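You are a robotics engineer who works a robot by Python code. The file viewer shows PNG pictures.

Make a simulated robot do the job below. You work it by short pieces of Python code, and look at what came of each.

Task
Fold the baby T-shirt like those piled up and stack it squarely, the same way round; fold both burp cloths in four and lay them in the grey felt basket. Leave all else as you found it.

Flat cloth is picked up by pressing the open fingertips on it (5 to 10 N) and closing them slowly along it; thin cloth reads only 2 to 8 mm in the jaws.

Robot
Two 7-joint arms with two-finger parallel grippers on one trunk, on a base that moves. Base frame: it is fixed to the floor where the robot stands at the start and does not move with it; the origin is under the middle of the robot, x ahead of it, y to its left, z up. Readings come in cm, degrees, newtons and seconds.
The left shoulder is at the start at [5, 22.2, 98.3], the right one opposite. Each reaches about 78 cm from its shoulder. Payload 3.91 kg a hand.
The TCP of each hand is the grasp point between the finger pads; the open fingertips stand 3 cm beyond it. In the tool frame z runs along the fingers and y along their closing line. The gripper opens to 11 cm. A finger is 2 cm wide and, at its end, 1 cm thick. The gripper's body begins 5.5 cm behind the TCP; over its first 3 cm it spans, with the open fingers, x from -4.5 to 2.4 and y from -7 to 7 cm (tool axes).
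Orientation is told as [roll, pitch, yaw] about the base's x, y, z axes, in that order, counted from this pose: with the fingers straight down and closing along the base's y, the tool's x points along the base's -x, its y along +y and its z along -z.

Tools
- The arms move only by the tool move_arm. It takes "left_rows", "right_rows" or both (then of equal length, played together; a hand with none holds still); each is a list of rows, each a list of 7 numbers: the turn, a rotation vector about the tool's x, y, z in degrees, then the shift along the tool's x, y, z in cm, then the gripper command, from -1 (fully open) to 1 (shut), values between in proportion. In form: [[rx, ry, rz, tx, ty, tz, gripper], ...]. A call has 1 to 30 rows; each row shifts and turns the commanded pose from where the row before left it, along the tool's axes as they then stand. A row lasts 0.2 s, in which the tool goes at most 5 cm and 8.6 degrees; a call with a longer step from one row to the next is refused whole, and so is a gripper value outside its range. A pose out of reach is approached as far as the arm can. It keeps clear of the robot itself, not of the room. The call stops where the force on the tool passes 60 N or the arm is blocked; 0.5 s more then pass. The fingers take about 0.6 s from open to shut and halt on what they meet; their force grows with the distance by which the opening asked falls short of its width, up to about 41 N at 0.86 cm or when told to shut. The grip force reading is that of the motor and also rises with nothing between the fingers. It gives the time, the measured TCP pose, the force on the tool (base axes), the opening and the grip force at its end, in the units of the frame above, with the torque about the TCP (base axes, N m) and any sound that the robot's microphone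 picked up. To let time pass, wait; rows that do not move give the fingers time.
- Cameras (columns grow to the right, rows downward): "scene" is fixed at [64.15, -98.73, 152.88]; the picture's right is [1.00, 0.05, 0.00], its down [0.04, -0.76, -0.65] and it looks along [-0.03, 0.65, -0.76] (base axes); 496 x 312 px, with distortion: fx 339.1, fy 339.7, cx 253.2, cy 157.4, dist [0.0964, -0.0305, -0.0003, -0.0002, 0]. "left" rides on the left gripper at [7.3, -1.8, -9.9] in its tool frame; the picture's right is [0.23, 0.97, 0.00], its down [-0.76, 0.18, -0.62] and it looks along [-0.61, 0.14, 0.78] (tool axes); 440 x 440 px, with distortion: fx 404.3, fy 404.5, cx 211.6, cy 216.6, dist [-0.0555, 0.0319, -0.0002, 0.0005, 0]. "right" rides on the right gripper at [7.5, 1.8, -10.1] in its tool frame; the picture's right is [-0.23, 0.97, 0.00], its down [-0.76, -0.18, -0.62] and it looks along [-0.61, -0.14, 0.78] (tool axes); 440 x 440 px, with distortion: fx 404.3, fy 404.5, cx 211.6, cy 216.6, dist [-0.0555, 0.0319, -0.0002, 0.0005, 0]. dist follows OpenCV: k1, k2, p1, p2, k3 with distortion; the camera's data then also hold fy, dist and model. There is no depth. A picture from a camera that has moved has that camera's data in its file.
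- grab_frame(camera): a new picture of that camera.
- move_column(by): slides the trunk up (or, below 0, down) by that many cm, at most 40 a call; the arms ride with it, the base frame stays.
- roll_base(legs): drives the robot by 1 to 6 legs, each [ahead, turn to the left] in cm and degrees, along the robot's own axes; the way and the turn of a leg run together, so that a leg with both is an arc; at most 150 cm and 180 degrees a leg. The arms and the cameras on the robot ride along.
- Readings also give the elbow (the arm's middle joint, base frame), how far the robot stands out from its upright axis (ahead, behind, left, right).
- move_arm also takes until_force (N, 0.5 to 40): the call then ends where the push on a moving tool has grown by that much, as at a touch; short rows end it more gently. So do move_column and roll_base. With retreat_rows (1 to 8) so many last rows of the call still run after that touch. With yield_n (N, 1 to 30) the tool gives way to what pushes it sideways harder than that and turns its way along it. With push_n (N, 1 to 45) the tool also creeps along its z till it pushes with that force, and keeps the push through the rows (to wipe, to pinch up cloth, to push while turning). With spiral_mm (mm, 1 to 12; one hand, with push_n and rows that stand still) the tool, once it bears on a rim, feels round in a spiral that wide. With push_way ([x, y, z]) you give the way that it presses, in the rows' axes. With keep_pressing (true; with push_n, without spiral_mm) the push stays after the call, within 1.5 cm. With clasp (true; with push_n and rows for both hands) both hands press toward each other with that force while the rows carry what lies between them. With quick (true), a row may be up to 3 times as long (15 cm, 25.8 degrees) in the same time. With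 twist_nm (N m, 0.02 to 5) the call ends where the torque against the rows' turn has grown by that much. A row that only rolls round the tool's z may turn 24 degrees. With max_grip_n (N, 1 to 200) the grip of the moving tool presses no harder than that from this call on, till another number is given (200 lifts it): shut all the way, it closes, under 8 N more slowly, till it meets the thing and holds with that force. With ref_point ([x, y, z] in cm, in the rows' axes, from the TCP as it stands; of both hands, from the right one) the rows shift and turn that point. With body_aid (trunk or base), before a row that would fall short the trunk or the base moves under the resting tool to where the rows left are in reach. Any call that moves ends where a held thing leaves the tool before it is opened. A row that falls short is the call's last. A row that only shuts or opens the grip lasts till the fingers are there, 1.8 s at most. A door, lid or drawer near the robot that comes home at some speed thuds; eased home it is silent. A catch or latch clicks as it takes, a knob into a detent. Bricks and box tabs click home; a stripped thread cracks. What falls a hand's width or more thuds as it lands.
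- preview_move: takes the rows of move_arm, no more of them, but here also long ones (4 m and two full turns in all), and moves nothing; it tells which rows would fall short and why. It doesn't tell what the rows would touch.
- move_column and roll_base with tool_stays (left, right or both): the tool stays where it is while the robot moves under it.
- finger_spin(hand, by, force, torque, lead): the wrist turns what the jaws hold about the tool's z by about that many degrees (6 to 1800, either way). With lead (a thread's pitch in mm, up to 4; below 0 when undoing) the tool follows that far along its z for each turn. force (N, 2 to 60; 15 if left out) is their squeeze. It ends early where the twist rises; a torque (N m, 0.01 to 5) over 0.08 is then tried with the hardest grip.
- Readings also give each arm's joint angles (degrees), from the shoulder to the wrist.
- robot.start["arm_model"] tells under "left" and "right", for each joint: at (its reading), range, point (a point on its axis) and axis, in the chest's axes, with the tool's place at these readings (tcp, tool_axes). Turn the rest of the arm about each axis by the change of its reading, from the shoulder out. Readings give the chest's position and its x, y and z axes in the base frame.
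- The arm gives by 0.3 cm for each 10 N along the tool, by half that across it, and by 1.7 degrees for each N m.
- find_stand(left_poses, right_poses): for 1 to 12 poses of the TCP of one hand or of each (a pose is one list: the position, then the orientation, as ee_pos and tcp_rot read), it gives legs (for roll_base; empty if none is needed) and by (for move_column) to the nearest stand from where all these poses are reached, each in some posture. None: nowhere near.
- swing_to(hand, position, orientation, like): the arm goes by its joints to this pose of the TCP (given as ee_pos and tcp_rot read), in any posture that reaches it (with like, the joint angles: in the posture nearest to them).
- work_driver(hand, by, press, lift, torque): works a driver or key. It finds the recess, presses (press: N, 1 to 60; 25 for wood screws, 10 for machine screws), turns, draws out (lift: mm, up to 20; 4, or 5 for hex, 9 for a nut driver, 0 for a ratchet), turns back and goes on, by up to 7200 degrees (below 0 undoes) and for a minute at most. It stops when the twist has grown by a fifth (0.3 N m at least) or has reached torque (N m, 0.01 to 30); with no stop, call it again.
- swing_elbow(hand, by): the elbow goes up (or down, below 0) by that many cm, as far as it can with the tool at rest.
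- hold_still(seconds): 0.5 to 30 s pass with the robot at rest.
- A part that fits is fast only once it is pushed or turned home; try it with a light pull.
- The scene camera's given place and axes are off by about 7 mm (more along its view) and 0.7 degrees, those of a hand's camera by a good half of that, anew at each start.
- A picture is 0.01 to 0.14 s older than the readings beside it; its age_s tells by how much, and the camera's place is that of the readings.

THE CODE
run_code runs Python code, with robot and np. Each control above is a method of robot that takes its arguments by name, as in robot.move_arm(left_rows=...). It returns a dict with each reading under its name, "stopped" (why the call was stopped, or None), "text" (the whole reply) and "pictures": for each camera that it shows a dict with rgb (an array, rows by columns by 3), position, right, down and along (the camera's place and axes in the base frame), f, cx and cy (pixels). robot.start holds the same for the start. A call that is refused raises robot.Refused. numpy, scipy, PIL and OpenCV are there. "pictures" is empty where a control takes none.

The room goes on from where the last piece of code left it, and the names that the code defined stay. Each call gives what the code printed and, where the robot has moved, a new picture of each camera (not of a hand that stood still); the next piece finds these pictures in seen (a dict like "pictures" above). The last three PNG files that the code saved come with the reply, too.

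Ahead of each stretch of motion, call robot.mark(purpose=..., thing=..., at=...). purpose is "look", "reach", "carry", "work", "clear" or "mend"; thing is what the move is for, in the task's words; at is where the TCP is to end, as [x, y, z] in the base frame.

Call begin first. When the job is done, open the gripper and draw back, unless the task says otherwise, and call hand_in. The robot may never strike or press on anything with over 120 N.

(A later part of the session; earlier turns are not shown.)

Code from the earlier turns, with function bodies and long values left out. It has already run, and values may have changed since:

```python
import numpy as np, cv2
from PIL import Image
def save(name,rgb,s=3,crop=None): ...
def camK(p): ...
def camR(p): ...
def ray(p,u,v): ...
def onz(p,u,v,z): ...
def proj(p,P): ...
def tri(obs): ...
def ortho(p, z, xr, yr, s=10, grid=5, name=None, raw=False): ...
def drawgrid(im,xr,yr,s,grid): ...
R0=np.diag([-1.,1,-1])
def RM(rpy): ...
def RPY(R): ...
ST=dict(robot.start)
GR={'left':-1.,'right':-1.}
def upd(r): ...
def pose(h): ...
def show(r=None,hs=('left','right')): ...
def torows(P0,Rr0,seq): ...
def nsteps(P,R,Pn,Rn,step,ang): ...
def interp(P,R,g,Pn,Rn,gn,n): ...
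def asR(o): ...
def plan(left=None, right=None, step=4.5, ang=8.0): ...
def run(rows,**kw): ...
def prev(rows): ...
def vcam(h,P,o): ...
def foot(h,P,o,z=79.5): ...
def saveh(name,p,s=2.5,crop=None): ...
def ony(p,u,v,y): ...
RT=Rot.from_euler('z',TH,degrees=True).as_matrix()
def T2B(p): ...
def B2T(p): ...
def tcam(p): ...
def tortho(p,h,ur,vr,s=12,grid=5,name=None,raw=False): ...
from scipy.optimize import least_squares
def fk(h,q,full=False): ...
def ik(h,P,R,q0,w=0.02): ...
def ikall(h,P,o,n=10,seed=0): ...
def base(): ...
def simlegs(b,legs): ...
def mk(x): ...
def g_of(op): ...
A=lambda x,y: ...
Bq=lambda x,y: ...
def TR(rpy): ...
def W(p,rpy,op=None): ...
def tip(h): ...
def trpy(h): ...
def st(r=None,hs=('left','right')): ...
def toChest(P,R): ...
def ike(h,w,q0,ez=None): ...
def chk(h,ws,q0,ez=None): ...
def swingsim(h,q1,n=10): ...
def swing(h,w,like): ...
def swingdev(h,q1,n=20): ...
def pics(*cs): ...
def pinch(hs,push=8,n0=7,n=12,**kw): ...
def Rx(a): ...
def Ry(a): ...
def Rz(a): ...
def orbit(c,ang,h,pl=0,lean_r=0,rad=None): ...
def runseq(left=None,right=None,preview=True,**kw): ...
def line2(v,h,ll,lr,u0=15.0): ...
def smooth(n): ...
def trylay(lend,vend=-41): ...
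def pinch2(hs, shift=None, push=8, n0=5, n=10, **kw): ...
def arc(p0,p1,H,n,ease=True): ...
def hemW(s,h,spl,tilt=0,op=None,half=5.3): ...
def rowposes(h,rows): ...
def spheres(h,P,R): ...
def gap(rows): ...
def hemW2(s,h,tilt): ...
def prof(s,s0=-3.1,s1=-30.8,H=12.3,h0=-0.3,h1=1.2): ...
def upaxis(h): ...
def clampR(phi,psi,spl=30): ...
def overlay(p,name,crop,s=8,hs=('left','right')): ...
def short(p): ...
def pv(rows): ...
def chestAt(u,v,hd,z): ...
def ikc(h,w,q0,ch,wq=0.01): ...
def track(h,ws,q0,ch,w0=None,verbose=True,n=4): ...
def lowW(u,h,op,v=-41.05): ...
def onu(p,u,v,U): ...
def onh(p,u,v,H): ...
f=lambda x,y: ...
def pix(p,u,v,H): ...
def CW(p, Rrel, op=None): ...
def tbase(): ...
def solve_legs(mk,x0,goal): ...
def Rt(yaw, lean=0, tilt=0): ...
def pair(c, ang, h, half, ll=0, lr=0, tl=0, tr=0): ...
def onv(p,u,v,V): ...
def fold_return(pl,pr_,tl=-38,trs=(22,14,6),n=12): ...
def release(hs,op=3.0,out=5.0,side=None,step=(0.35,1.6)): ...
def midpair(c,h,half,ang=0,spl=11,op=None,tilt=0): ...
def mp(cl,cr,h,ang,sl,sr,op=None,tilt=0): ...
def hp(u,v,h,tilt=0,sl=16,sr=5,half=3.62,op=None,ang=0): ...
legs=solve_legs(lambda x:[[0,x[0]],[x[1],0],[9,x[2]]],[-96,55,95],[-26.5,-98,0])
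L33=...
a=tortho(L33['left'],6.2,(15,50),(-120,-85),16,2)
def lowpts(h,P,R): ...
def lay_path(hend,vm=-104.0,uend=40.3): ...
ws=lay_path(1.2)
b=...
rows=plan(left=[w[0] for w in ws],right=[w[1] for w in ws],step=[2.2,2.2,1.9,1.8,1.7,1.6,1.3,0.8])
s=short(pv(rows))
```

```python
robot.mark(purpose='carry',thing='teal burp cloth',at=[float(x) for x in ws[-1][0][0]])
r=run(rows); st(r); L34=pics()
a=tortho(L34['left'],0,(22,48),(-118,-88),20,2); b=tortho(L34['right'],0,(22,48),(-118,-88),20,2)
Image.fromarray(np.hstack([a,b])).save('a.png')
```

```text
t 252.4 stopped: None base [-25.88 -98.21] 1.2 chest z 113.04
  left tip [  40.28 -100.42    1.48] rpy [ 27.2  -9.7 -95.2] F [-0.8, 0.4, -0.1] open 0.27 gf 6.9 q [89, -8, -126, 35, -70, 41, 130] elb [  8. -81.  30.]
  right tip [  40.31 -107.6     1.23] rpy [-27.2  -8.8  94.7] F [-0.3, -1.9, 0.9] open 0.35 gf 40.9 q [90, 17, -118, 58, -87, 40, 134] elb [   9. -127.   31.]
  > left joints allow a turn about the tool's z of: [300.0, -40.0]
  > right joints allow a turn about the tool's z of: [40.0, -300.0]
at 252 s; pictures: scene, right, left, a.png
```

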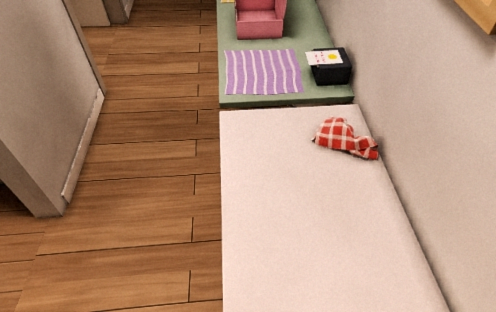

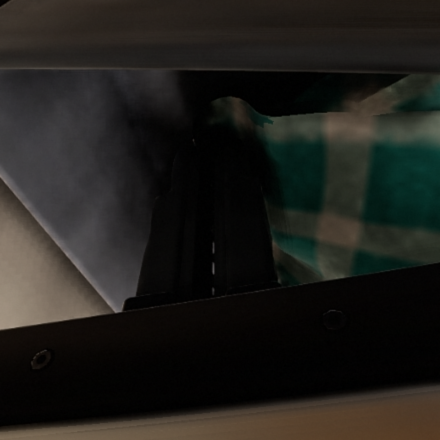

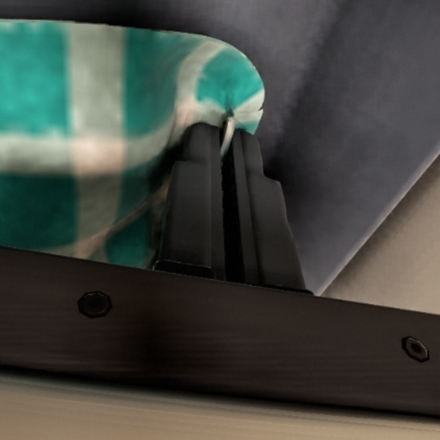

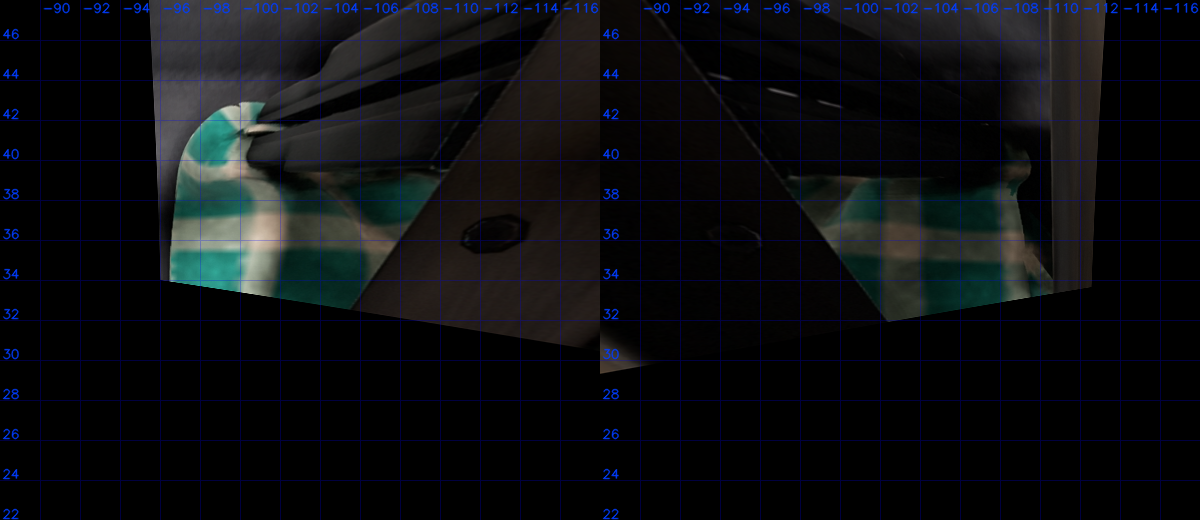

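```python
def basket_release(h0):
    ws=[hp(41.0,-104,h0+0.5,-27,11,10,op=2.6),hp(40.6,-104,h0+3.5,-27,11,10,op=2.8),hp(37,-104,h0+11,-20,10,9,half=5,op=5)]
    Lw=[w[0] for w in ws]+[W([32,-94,19],RT@Ry(-10)@Rt(-100,8)@np.eye(3) if 0 else RT@Ry(-10)@Rz(-100)@Ry(8)@R0,11)]
    Rw=[w[1] for w in ws]+[W([25,-120,22],RT@Rz(100)@Ry(0)@R0,11)]
    rows=plan(left=Lw,right=Rw,step=[0.25,1.5,2.8,3.5]); s=short(pv(rows)); print(s); g,w=gap(rows)
    if s=='OK' and g>0.8:
        return run(rows)
robot.mark(purpose='clear',thing='teal burp cloth',at=[float(x) for x in T2B([32,-94,22])])
r=basket_release(1.2)
if r:
    st(r); L35=pics()
    a=tortho(L35['left'],0.3,(22,48),(-118,-88),22,2); b=tortho(L35['right'],0.3,(22,48),(-118,-88),22,2)
    Image.fromarray(np.hstack([a,b])).save('a.png')
```

```text
OK
hand gap 1.4 (row 1), wall 1.0
t 256.3 stopped: None base [-25.88 -98.21] 1.2 chest z 112.98
  left tip [ 32.   -93.88  18.94] rpy [ 10.3   9.3 -98.3] F [-1.1, -2.0, -1.7] open 11.0 gf 0.1 q [115, -2, -123, 54, -63, 78, 127] elb [  6. -78.  44.]
  right tip [  24.94 -120.01   21.95] rpy [ 0.  -0.2 99.8] F [-1.1, 0.1, -1.5] open 10.96 gf 0.0 q [120, 38, -114, 82, -66, 89, 119] elb [   1. -137.   44.]
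  > left joints allow a turn about the tool's z of: [300.0, -50.0]
  > right joints allow a turn about the tool's z of: [60.0, -290.0]
at 256 s; pictures: scene, right, left, a.png
```

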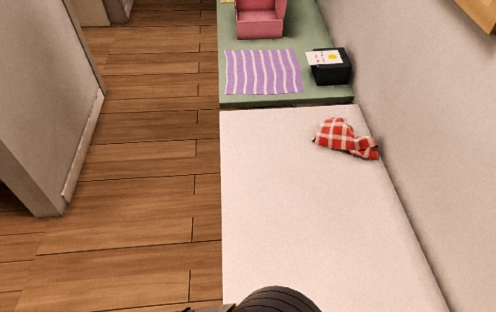

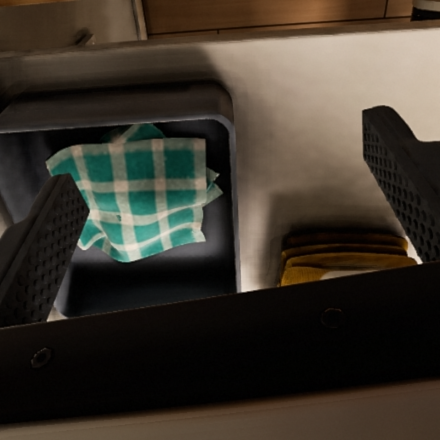

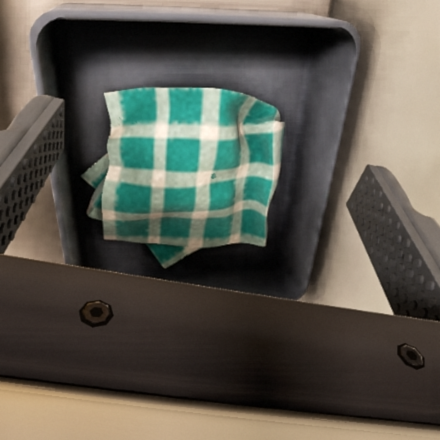

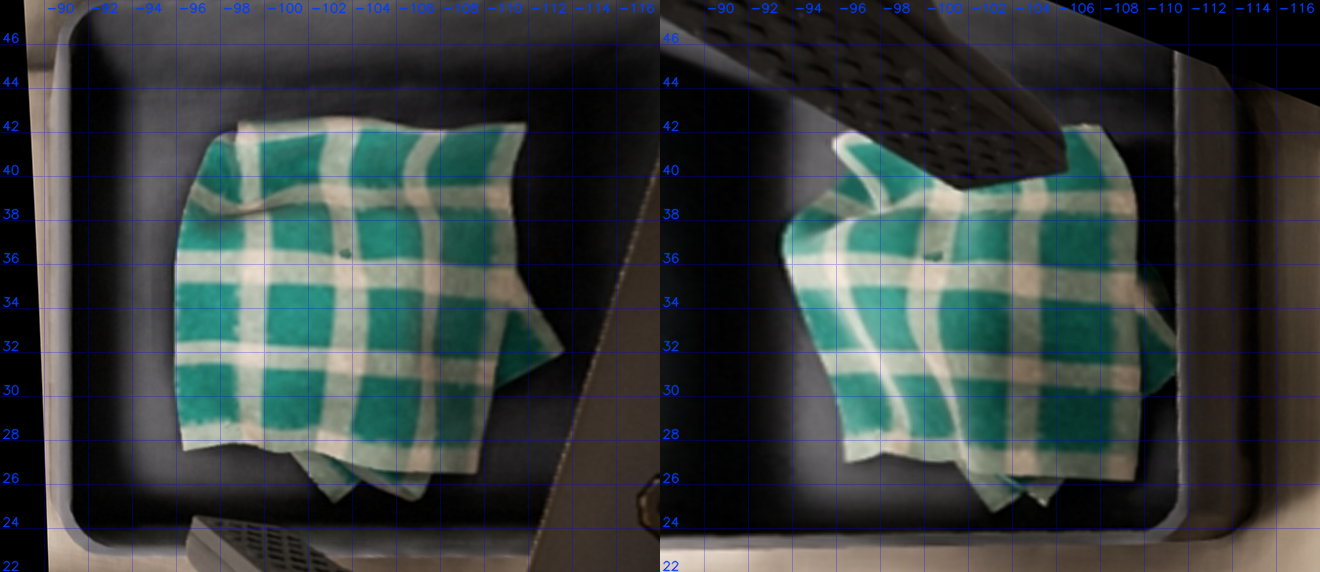

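```python
robot.mark(purpose='mend',thing='teal burp cloth',at=[float(x) for x in T2B([29.5,-97.7,3])])
rows=plan(left=[W([29.5,-97.7,8],Rt(-92),3.0),W([29.5,-97.7,2.5],Rt(-92),3.0)],step=[3,2]); s=short(pv(rows)); print(s); g,w=gap(rows)
r=run(rows); L36=pics('left','right')
r=run(plan(left=[W([29.5,-97.7,-1.0],Rt(-92),3.0)],step=0.4),until_force=6); st(r,('left',))
a=tortho(L36['left'],0,(22,40),(-108,-90),30,2); p=pics('left')['left']; b=tortho(p,tip('left')[2],(22,40),(-108,-90),30,2)
Image.fromarray(np.hstack([a,b])).save('a.png')
```

```text
OK
hand gap 11.4 (row 4), wall 7.1
t 260.5 stopped: stopped in row 9 (left hand): the force on the tool changed by as much as was asked; the commanded pose now lies on the row's line, as far along as the tool got base [-25.88 -98.21] 1.2 chest z 112.98
  left tip [ 29.52 -97.73  -0.2 ] rpy [  0.1   0.  -92. ] F [-1.3, 0.1, 1.0] open 2.96 gf 0.0 q [91, -8, -124, 40, -62, 69, 130] elb [  8. -81.  31.]
  > left joints allow a turn about the tool's z of: [300.0, -50.0]
  > stopped in row 9 (left hand): the force on the tool changed by as much as was asked; the commanded pose now lies on the row's line, as far along as the tool got
at 260 s; pictures: scene, left, a.png
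```

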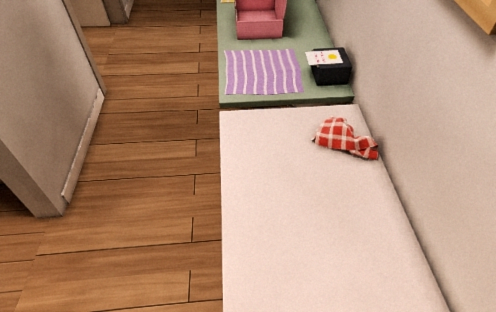

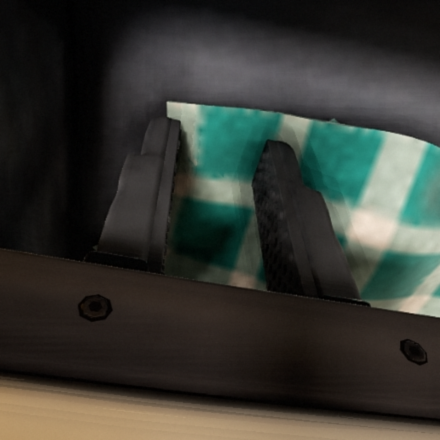

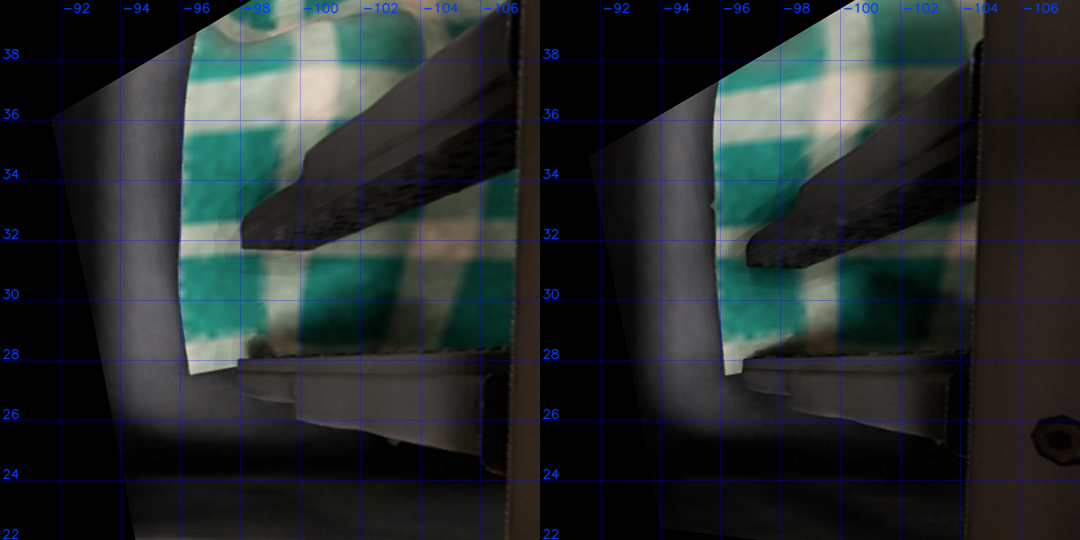

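```python
r=run(plan(left=[W([29.75,-97.7,0.3],Rt(-92),3.3),W([30.2,-97.7,0.2],Rt(-92),3.3),W([30.2,-97.7,-0.1],Rt(-92),3.3)],step=0.6))
r=pinch2(['left'],None,push=7); st(r,('left',))
r=run(plan(left=[W([30.2,-97.7,3],Rt(-92)),W([29,-99,13],Rt(-92))],step=[1,2])); st(r,('left',)); L37=pics(); save('a.png',L37['right']['rgb'],3.5,(0,60,300,330))
```

```text
t 270.9 stopped: None base [-25.88 -98.21] 1.2 chest z 112.99
  left tip [ 30.35 -97.74  -0.31] rpy [  0.2  -0.1 -92.2] F [1.6, 0.3, 7.6] open 0.0 gf 32.0 q [89, -10, -124, 34, -62, 71, 126] elb [  8. -82.  30.]
  > left joints allow a turn about the tool's z of: [300.0, -50.0]
t 273.3 stopped: None base [-25.88 -98.21] 1.2 chest z 112.98
  left tip [ 28.94 -98.98  12.61] rpy [ -0.2   0.1 -91.8] F [-0.4, -1.8, -1.4] open 0.0 gf 31.6 q [104, -7, -118, 45, -58, 80, 132] elb [  7. -80.  38.]
  > left joints allow a turn about the tool's z of: [300.0, -40.0]
at 273 s; pictures: scene, left, a.png
```

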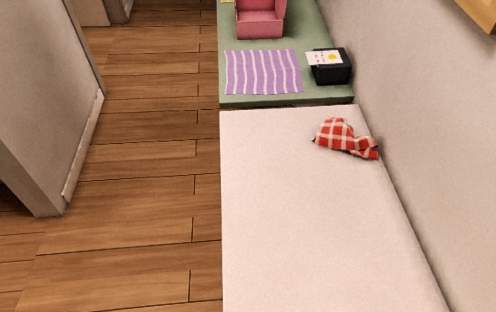

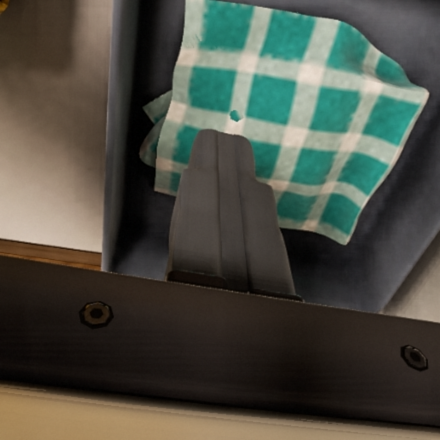

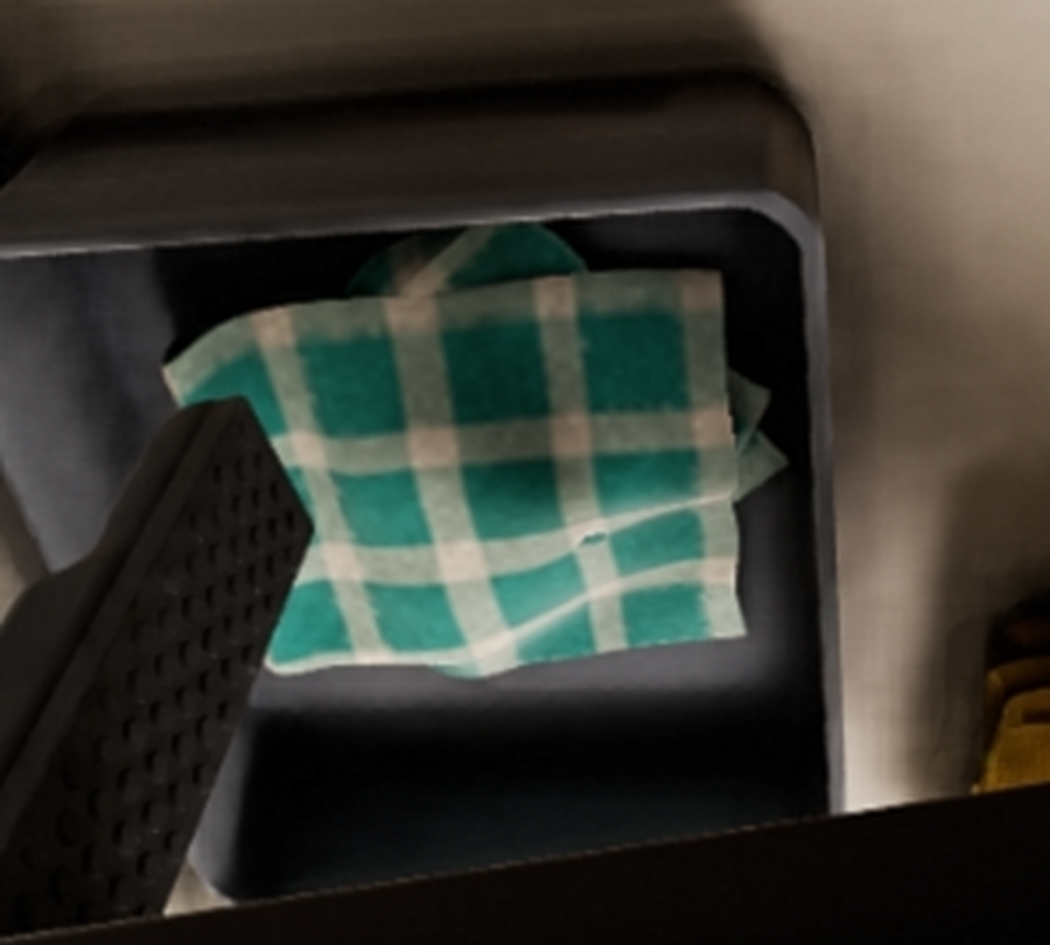

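```python
a=tortho(L35['right'],0,(22,46),(-116,-90),20,2); b=tortho(L37['right'],0,(22,46),(-116,-90),20,2); c=tortho(L37['left'],0,(22,46),(-116,-90),20,2)
Image.fromarray(np.hstack([a,b,c])).save('a.png')
```

```text
at 273 s; pictures: a.png
```

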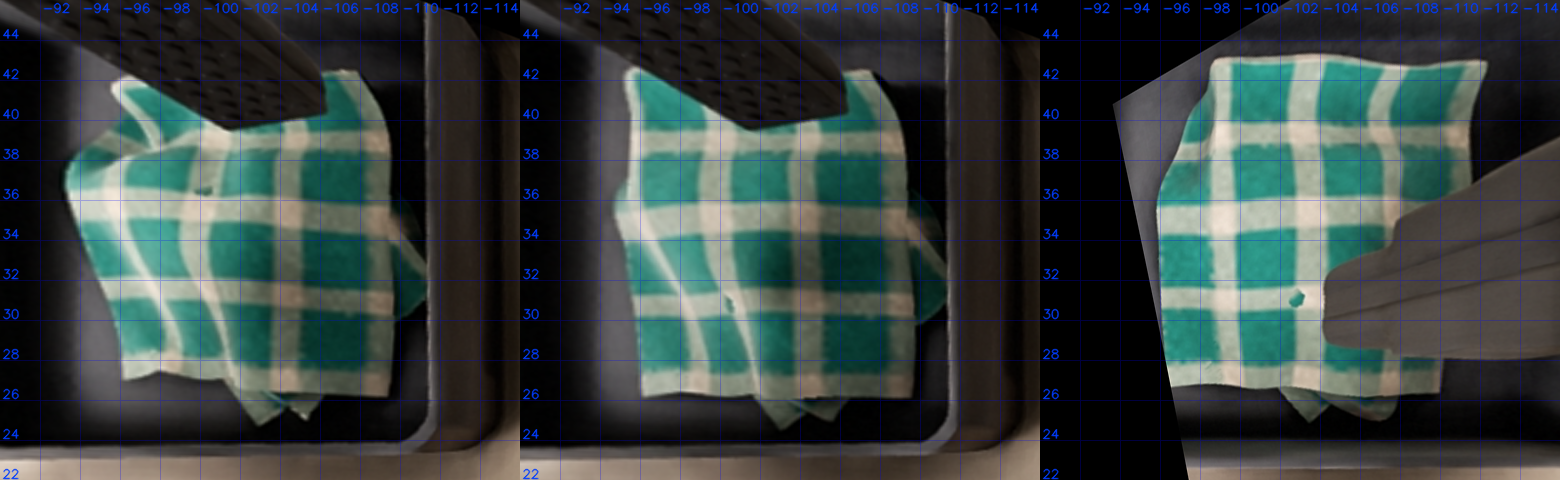

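```python
Rq=Rt(180,0,-1.5); print(RT.T@Rq[:,2])
robot.mark(purpose='mend',thing='teal burp cloth',at=[float(x) for x in T2B([28.2,-98.7,3])])
rows=plan(left=[W([28.4,-98.7,7],Rt(190),3.8),W([28.2,-98.7,2.5],Rq,3.8),W([28.2,-98.7,-0.15],Rq,3.8)],step=[3,2,0.7]); s=short(pv(rows)); print(s); g,w=gap(rows)
if s=='OK':
    r=run(rows); La=pics('left','right')
    r=pinch2(['left'],None,push=9,n=12); st(r,('left',))
    a=tortho(La['left'],-0.2,(22,40),(-108,-90),26,2); b=tortho(pics('left')['left'],-0.2,(22,40),(-108,-90),26,2)
    Image.fromarray(np.hstack([a,b])).save('a.png')
```

```text
[ 0.    0.03 -1.  ]
OK
hand gap 10.1 (row 2), wall 6.0
t 284.5 stopped: None base [-25.88 -98.21] 1.2 chest z 112.98
  left tip [ 28.2  -98.66  -0.34] rpy [ -1.3   0.  179.9] F [0.3, -0.4, 8.6] open 0.0 gf 31.8 q [88, -7, -116, 43, -73, 72, 47] elb [  8. -81.  30.]
  > left joints allow a turn about the tool's z of: [220.0, -130.0]
at 285 s; pictures: scene, left, a.png
```

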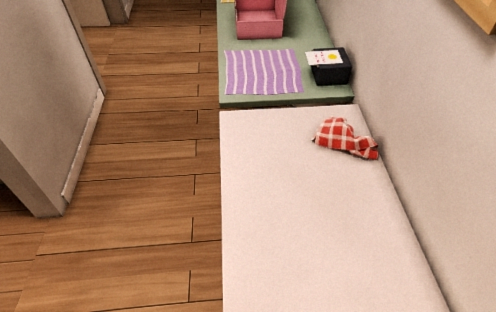

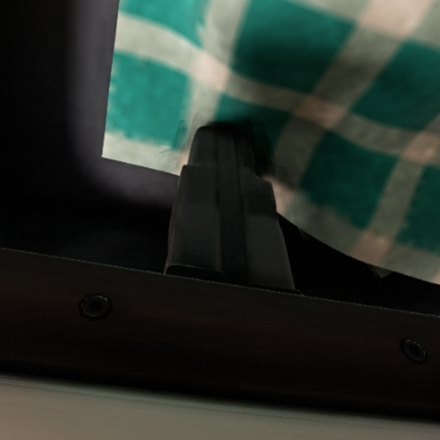

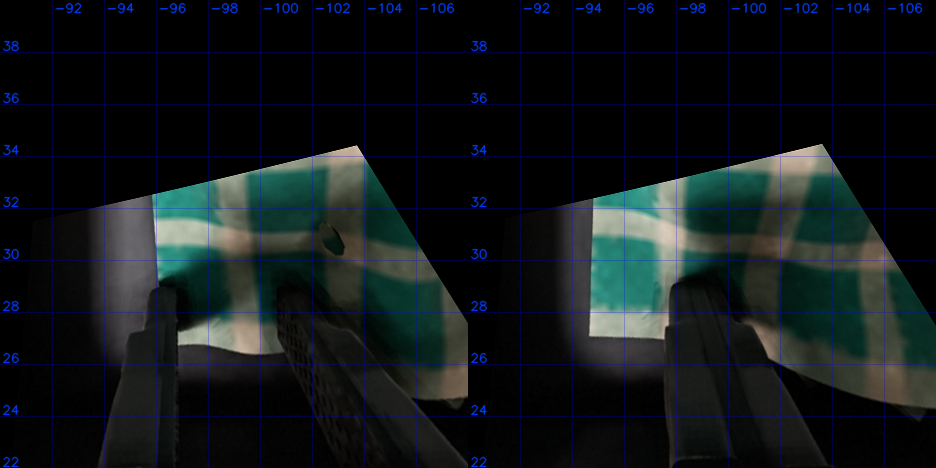

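```python
def still(hs,n=4,**kw): return run({h+'_rows':[[0,0,0,0,0,0,float(GR[h])]]*n for h in hs},**kw)
def FT(h):
    R=pose(h)[1]; return R.T@np.array(ST[h+'_ft_force']),R.T@np.array(ST[h+'_torque'])
Rq=Rt(180,0,0.2)
r=run(plan(left=[W([28.3,-98.5,0.6],Rq,0),W([28.5,-97.3,0.8],Rq,3.5),W([28.5,-97.3,0.1],Rq,3.5)],step=[0.5,0.4,0.35]))
r=still(['left'],3); f0=FT('left'); print(f0)
r=still(['left'],8,push_n=9,keep_pressing=True); f1=FT('left'); print(f1,'d',f1[0]-f0[0],f1[1]-f0[1]); st(r,('left',))
print('tool y in table frame',RT.T@pose('left')[1][:,1])
```

```text
(array([-3.15,  0.2 , -2.8 ]), array([-0.29,  0.28,  0.19]))
(array([-1.43, -1.17, -8.81]), array([-0.54, -0.06,  0.22])) d [ 1.72 -1.36 -6.01] [-0.25 -0.34  0.03]
t 289.1 stopped: None base [-25.88 -98.21] 1.2 chest z 112.98
  left tip [ 28.52 -97.34  -0.31] rpy [  0.2   0.2 179.8] F [-1.6, 1.0, 8.8] open 3.51 gf 0.0 q [89, -3, -116, 47, -73, 71, 46] elb [  8. -79.  30.]
  > left joints allow a turn about the tool's z of: [220.0, -130.0]
tool y in table frame [-0. -1.  0.]
at 289 s; pictures: scene, left
```

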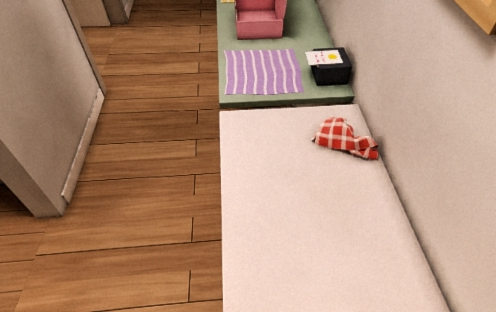

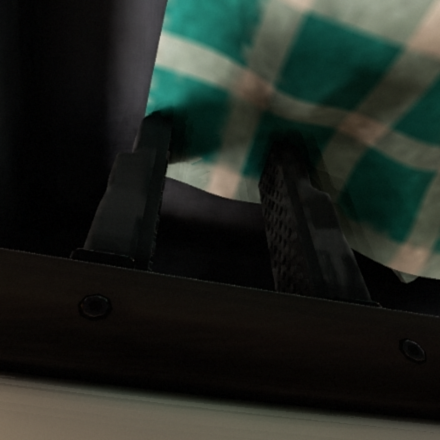

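```python
r=pinch2(['left'],None,push=10,n0=2,n=12); st(r,('left',))
```

```text
t 294.7 stopped: None base [-25.88 -98.21] 1.2 chest z 112.99
  left tip [ 28.58 -97.34  -0.35] rpy [   0.2   -0.1 -179.7] F [-0.5, -1.0, 10.8] open 0.2 gf 40.5 q [88, -4, -115, 46, -73, 71, 46] elb [  8. -79.  30.]
  > left joints allow a turn about the tool's z of: [220.0, -130.0]
at 295 s; pictures: scene, left
```

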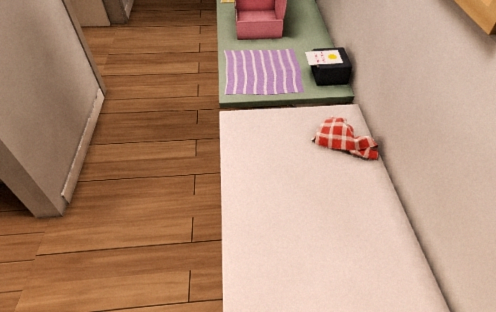

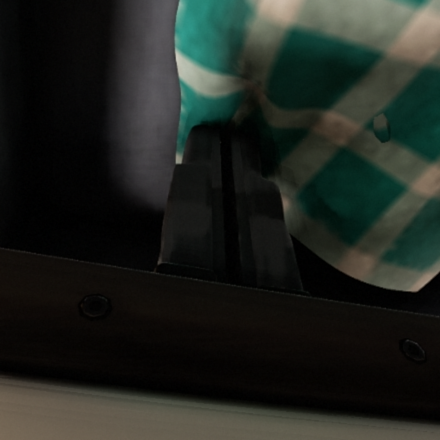

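```python
def aimR(h,P,target,yaw_hint=None):
    # orientation whose camera looks at target (table frame), camera below/behind the fingers
    d=np.array(target,float)-np.array(P,float); best=None
    def f(x):
        R=RT@Rz(x[0])@Ry(x[1])@R0; w=W(P,R); p=tcam(vcam(h,w[0],R)); q=(np.array(target)-p['position'])@camR(p).T
        return [q[0]/q[2]-0.02,q[1]/q[2]+0.2]
    s=least_squares(f,[np.degrees(np.arctan2(d[1],d[0])),-20]); return RT@Rz(s.x[0])@Ry(s.x[1])@R0,s.x
Lw=[W([28.5,-98,5],Rt(180)),W([29,-100,20],RT@Ry(-20)@RM([0,0,180])),W([28,-100,35],RT@Ry(-40)@RM([0,0,180])),W([26,-98,50],RT@Ry(-58)@RM([0,0,180]))]
robot.mark(purpose='mend',thing='teal burp cloth',at=[float(x) for x in Lw[-1][0]])
rows=plan(left=Lw,step=[1.5,2.6,2.6,2.4]); s=short(pv(rows)); print(s); g,w=gap(rows)
if s=='OK':
    r=run(rows); st(r); L38=pics()
```

```text
OK
hand gap 6.9 (row 16), wall 5.6
t 299.8 stopped: None base [-25.88 -98.21] 1.2 chest z 113.01
  left tip [ 25.97 -98.11  49.45] rpy [ -0.8  57.8 179. ] F [-0.7, 1.4, -1.5] open 0.2 gf 41.7 q [146, 10, -104, 82, -89, 75, 72] elb [ -5. -72.  56.]
  right tip [  24.95 -120.02   21.93] rpy [ 0.  -0.2 99.8] F [-1.3, 1.5, -0.3] open 10.96 gf 0.0 q [120, 38, -114, 81, -66, 89, 119] elb [   1. -137.   44.]
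  > left joints allow a turn about the tool's z of: [240.0, -100.0]
at 300 s; pictures: scene, left
```

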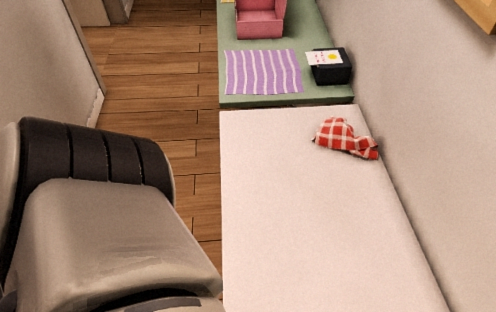

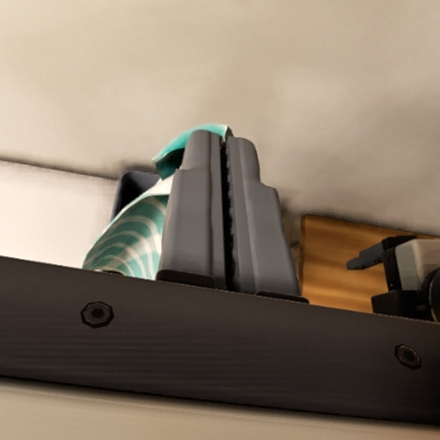

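```python
saveh('a.png',L38['right'],1.8); print(tcam(L38['right'])['position'])
```

```text
[  24.5  -127.72   35.01]
at 300 s; pictures: a.png
```

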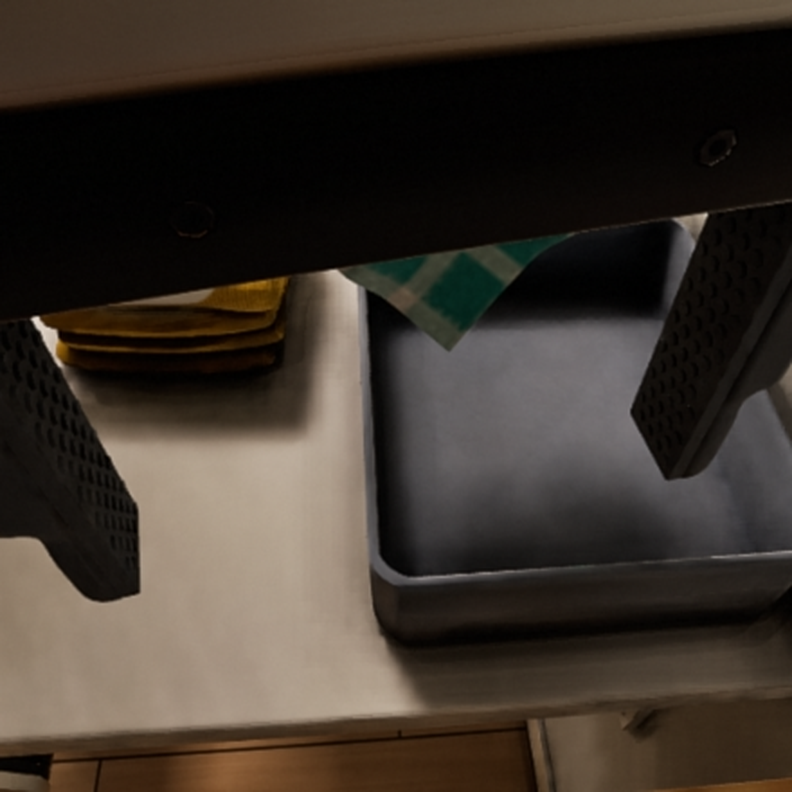

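```python
Lw=[W([24,-97,52],RT@Ry(-60)@RM([0,0,180])),W([23,-96,54],RT@Ry(-60)@RM([0,0,180]))]
Rw=[W([16,-121,24],Rt(185),7),W([11,-119,24],Rt(-80),5)]
rows=plan(left=Lw,right=Rw,ang=8.4); s=short(pv(rows)); print(s,len(rows['left_rows'])); g,w=gap(rows)
legs=solve_legs(lambda x:[[0,x[0]],[x[1],0],[9,x[2]]],[96,50,-95],[-24,-43,0])
if s=='OK':
    robot.mark(purpose='mend',thing='teal burp cloth',at=[float(x) for x in T2B([25,-41,57])])
    r=run(rows); r=upd(robot.roll_base(legs=legs)); st(r); L39=pics()
```

```text
OK 23
hand gap 12.5 (row 5), wall 13.1
[[0.0, 93.0], [49.5, 0.0], [9.0, -94.2]] 
 [[-25.88 -98.21  94.2 ]
 [-29.5  -48.84  94.2 ]
 [-24.04 -42.97   0.  ]]
t 318.5 stopped: None base [-23.65 -43.1 ] -1.0 chest z 112.97
  left tip [ 24.9  -42.87  53.93] rpy [  0.5  60.  178.2] F [-0.8, -0.2, 0.0] open 0.16 gf 41.1 q [151, 14, -101, 84, -88, 78, 69] elb [ -4. -16.  58.]
  right tip [ 12.05 -65.37  24.04] rpy [  0.    0.1 -82. ] F [-2.2, -0.2, -0.2] open 4.99 gf 0.1 q [117, 56, -94, 116, -68, 100, -37] elb [ -3. -89.  40.]
at 319 s; pictures: scene, right, left
```

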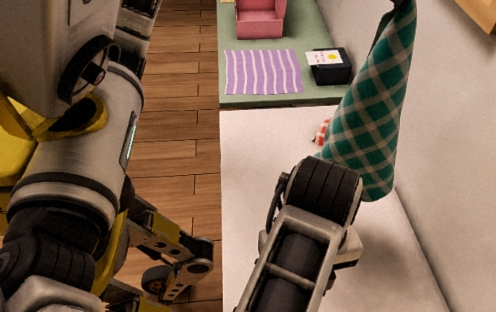

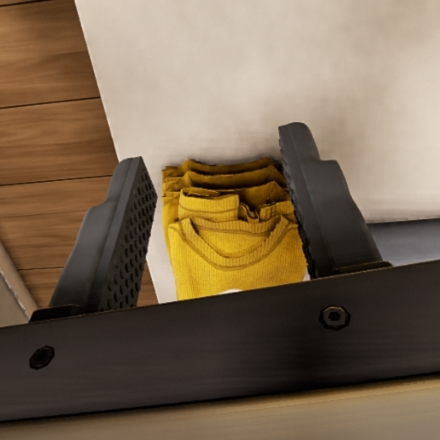

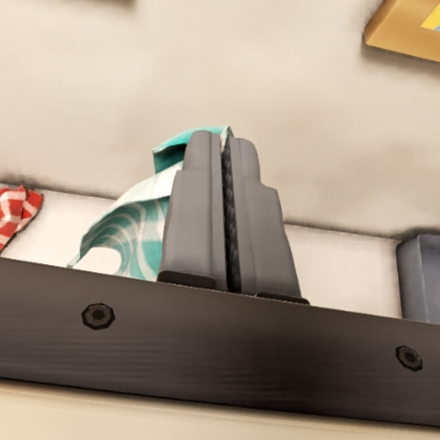

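```python
sc=L39['scene']; save('a.png',sc['rgb'],4,(280,0,440,220)); t=tip('left')
for V in(-44,-41,-38,-35):
    X=onv(sc,312,158,V); print(V,X,np.linalg.norm(X-t).round(1),'bottom',onv(sc,372,202,V))
for H in(24,27,30): 
    X=onh(L39['left'],68,266,H); print('far corner',X,np.linalg.norm(X-t).round(1))
```

```text
-44 [ 17.91 -44.    25.97] 28.8 bottom [ 32.85 -44.    10.21]
-41 [ 18.97 -41.    22.41] 32.1 bottom [ 35.07 -41.     5.42]
-38 [ 20.03 -38.    18.84] 35.8 bottom [ 37.29 -38.     0.63]
-35 [ 21.09 -35.    15.27] 39.6 bottom [ 39.52 -35.    -4.17]
far corner [ 26.79 -33.58  24.  ] 31.4
far corner [ 26.13 -34.09  27.  ] 28.4
far corner [ 25.47 -34.59  30.  ] 25.3
at 319 s; pictures: a.png
```

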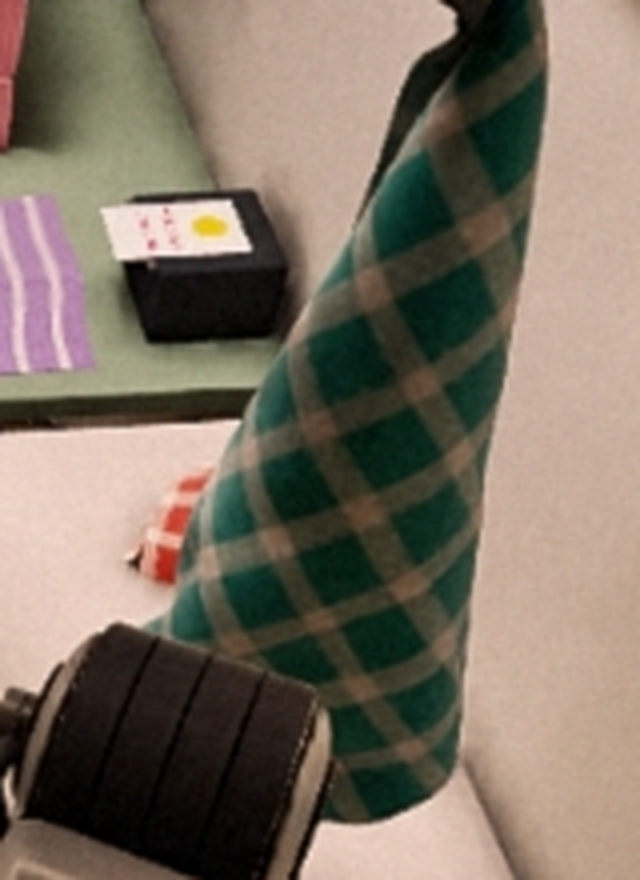

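```python
def Rfw(hd,pitch,roll=180): return RT@Rz(hd)@Ry(-pitch)@RM([0,0,roll])
Lw=[W([28,-43,51],Rfw(0,60)),W([33,-43,48],Rfw(0,60))]
for hd in(20,30,10):
    Rw=[W([15,-56,22],Rfw(hd,28,-125),6),W([17,-48.5,23],Rfw(hd,66,-180),6)]
    rows=plan(left=Lw,right=Rw,step=2.5,ang=8.4); s=short(pv(rows)); print(hd,s,len(rows['left_rows'])); g,w=gap(rows)
    if s=='OK' and g>2:
        robot.mark(purpose='mend',thing='teal burp cloth',at=[float(x) for x in Rw[-1][0]])
        r=run(rows); st(r); HD=hd; break
```

```text
20 right hand would fall short: row 11, 12, 13 (row 11: joint 4 at its end (1 is at the shoulder); short by 0.7 cm and 7.0 degrees; the last pose is in reach with the trunk moved 13
hand gap 12.4 (row 2), wall 11.9
30 right hand would fall short: row 10, 11, 12 (row 10: joint 4 at its end (1 is at the shoulder); short by 0.3 cm and 3.0 degrees; the last pose is in reach with the trunk moved 12
hand gap 12.7 (row 1), wall 11.9
10 right hand would fall short: row 12, 13, 14 (row 12: joint 4 at its end (1 is at the shoulder); short by 0.8 cm and 8.0 degrees; the last pose is in reach with the trunk moved 14
hand gap 12.0 (row 3), wall 11.9
at 321 s; pictures: scene
```

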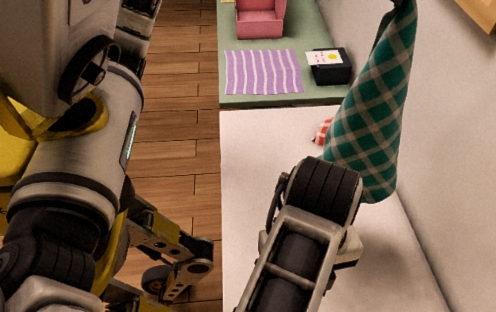

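```python
Lw=[W([28,-41,51.5],Rfw(0,60)),W([34,-38,49],Rfw(0,60))]
for hd,pt in((10,58),(5,52),(10,45)):
    Rw=[W([17,-53,23],Rfw(hd,22,-125),6),W([20,-41,25],Rfw(hd,pt,-180),6)]
    rows=plan(left=Lw,right=Rw,step=2.5,ang=8.4); s=short(pv(rows)); print(hd,s,len(rows['left_rows'])); g,w=gap(rows)
    if s=='OK' and g>2:
        robot.mark(purpose='mend',thing='teal burp cloth',at=[float(x) for x in Rw[-1][0]])
        r=run(rows); r=upd(robot.hold_still(seconds=0.8)); st(r); HD,PT=hd,pt; break
```

```text
10 OK 14
hand gap 8.8 (row 6), wall 10.9
t 327.8 stopped: None base [-23.64 -43.1 ] -1.0 chest z 112.96
  left tip [ 34.   -38.06  48.94] rpy [ -0.3  59.9 179.5] F [-0.2, 0.9, -1.5] open 0.16 gf 41.0 q [141, 18, -107, 81, -96, 70, 66] elb [ -0. -14.  54.]
  right tip [ 19.94 -41.03  24.98] rpy [  -0.3   58.1 -170.3] F [2.1, 0.0, -2.3] open 6.01 gf 0.1 q [112, 15, -98, 126, -131, 88, 105] elb [  8. -72.  43.]
at 328 s; pictures: scene, right, left
```

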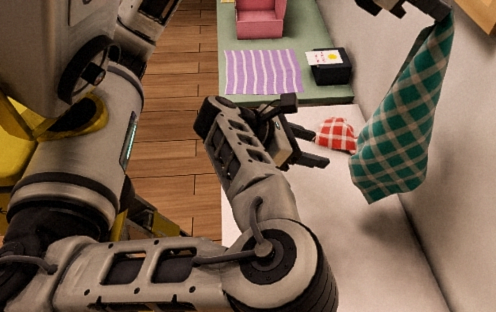

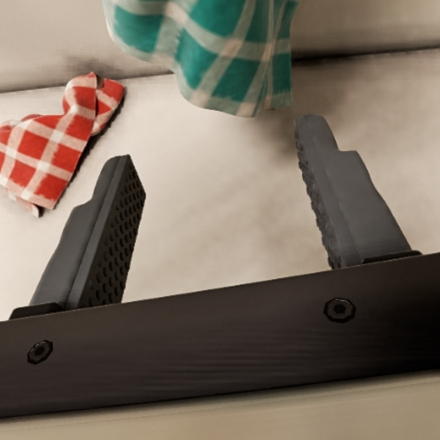

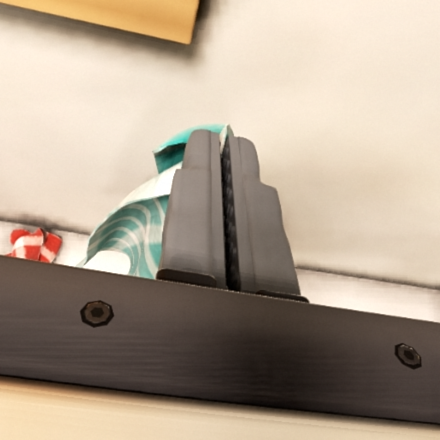

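```python
L40=pics()
a=np.array(Image.fromarray(L40['scene']['rgb'].astype(np.uint8)).crop((320,0,470,220)).resize((600,880),Image.LANCZOS))
b=np.array(Image.fromarray(L40['right']['rgb'].astype(np.uint8)).crop((80,0,320,146)).resize((720,440),Image.LANCZOS))
c=np.array(Image.fromarray(L40['left']['rgb'].astype(np.uint8)).crop((30,134,270,280)).resize((720,440),Image.LANCZOS))
Image.fromarray(np.hstack([a,np.vstack([b,c])])).save('a.png')
print(tcam(L40['right'])['position'],tcam(L40['left'])['position'])
```

```text
[ 13.04 -44.04  37.99] [ 26.46 -36.26  61.52]
at 330 s; pictures: a.png
```

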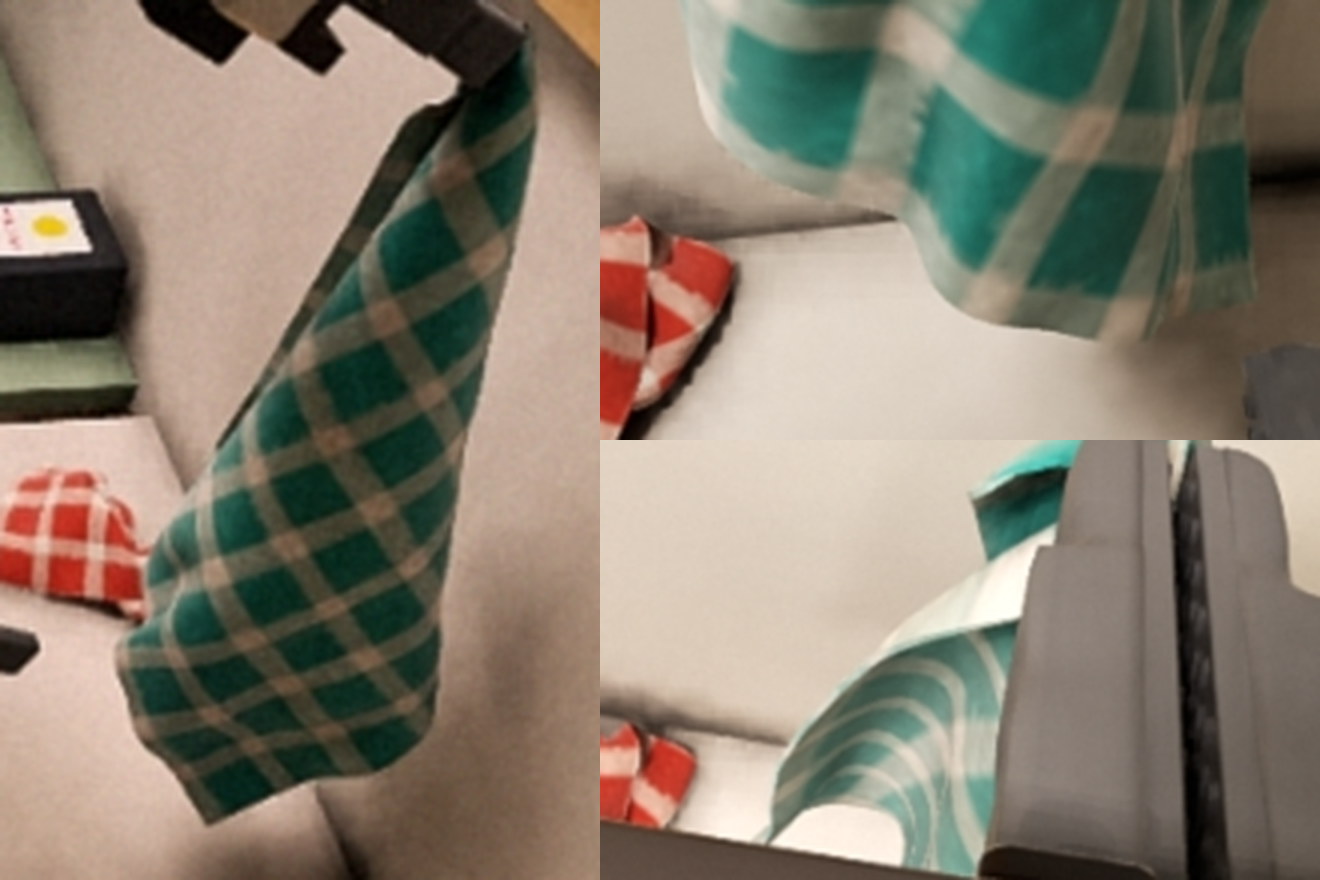

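```python
Rw=[W([19,-58,24],Rfw(0,30,-200),4),W([24,-72,22],Rt(-255),4)]
Lw=[W([34.5,-43,48],Rfw(0,60)),W([35.5,-52,46],Rfw(0,58))]
rows=plan(left=Lw,right=Rw,step=2.6,ang=8.4); s=short(pv(rows)); print(s,len(rows['left_rows'])); g,w=gap(rows)
if s=='OK' and g>2:
    robot.mark(purpose='mend',thing='teal burp cloth',at=[float(x) for x in T2B([4,-54,9])])
    r=run(rows)
    Lw=[W([35,-52.5,43],Rfw(0,55)),W([30,-53,36],Rfw(0,42)),W([18,-54,21],Rfw(0,18)),W([4,-54,6],Rfw(0,0))]
    rows=plan(left=Lw,step=[1.6,2.2,2.2,2.0]); s=short(pv(rows)); print(s,len(rows['left_rows'])); g,w=gap(rows)
    if s=='OK' and g>2:
        r=run(rows); st(r); L41=pics()
        a=tortho(L41['scene'],-0.6,(-2,46),(-64,-24),17,2); b=tortho(L41['right'],-0.6,(-2,46),(-64,-24),17,2)
        Image.fromarray(np.hstack([a,b])).save('a.png')
```

```text
OK 15
hand gap 6.8 (row 13), wall 9.4
OK 25
hand gap 5.4 (row 6), wall 9.6
t 339.7 stopped: None base [-23.64 -43.1 ] -1.0 chest z 112.98
  left tip [  4.   -54.05   6.03] rpy [  0.2   0.2 180. ] F [-1.6, -1.5, -1.8] open 0.16 gf 41.3 q [107, -9, -110, 101, -77, 65, 106] elb [  9. -28.  40.]
  right tip [ 24.07 -72.01  22.13] rpy [  0.2   0.  105.1] F [0.1, -2.0, 0.0] open 4.02 gf 0.0 q [106, 49, -91, 85, -80, 102, 111] elb [  0. -87.  38.]
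  > left joints allow a turn about the tool's z of: [280.0, -70.0]
at 340 s; pictures: scene, right, left, a.png
```

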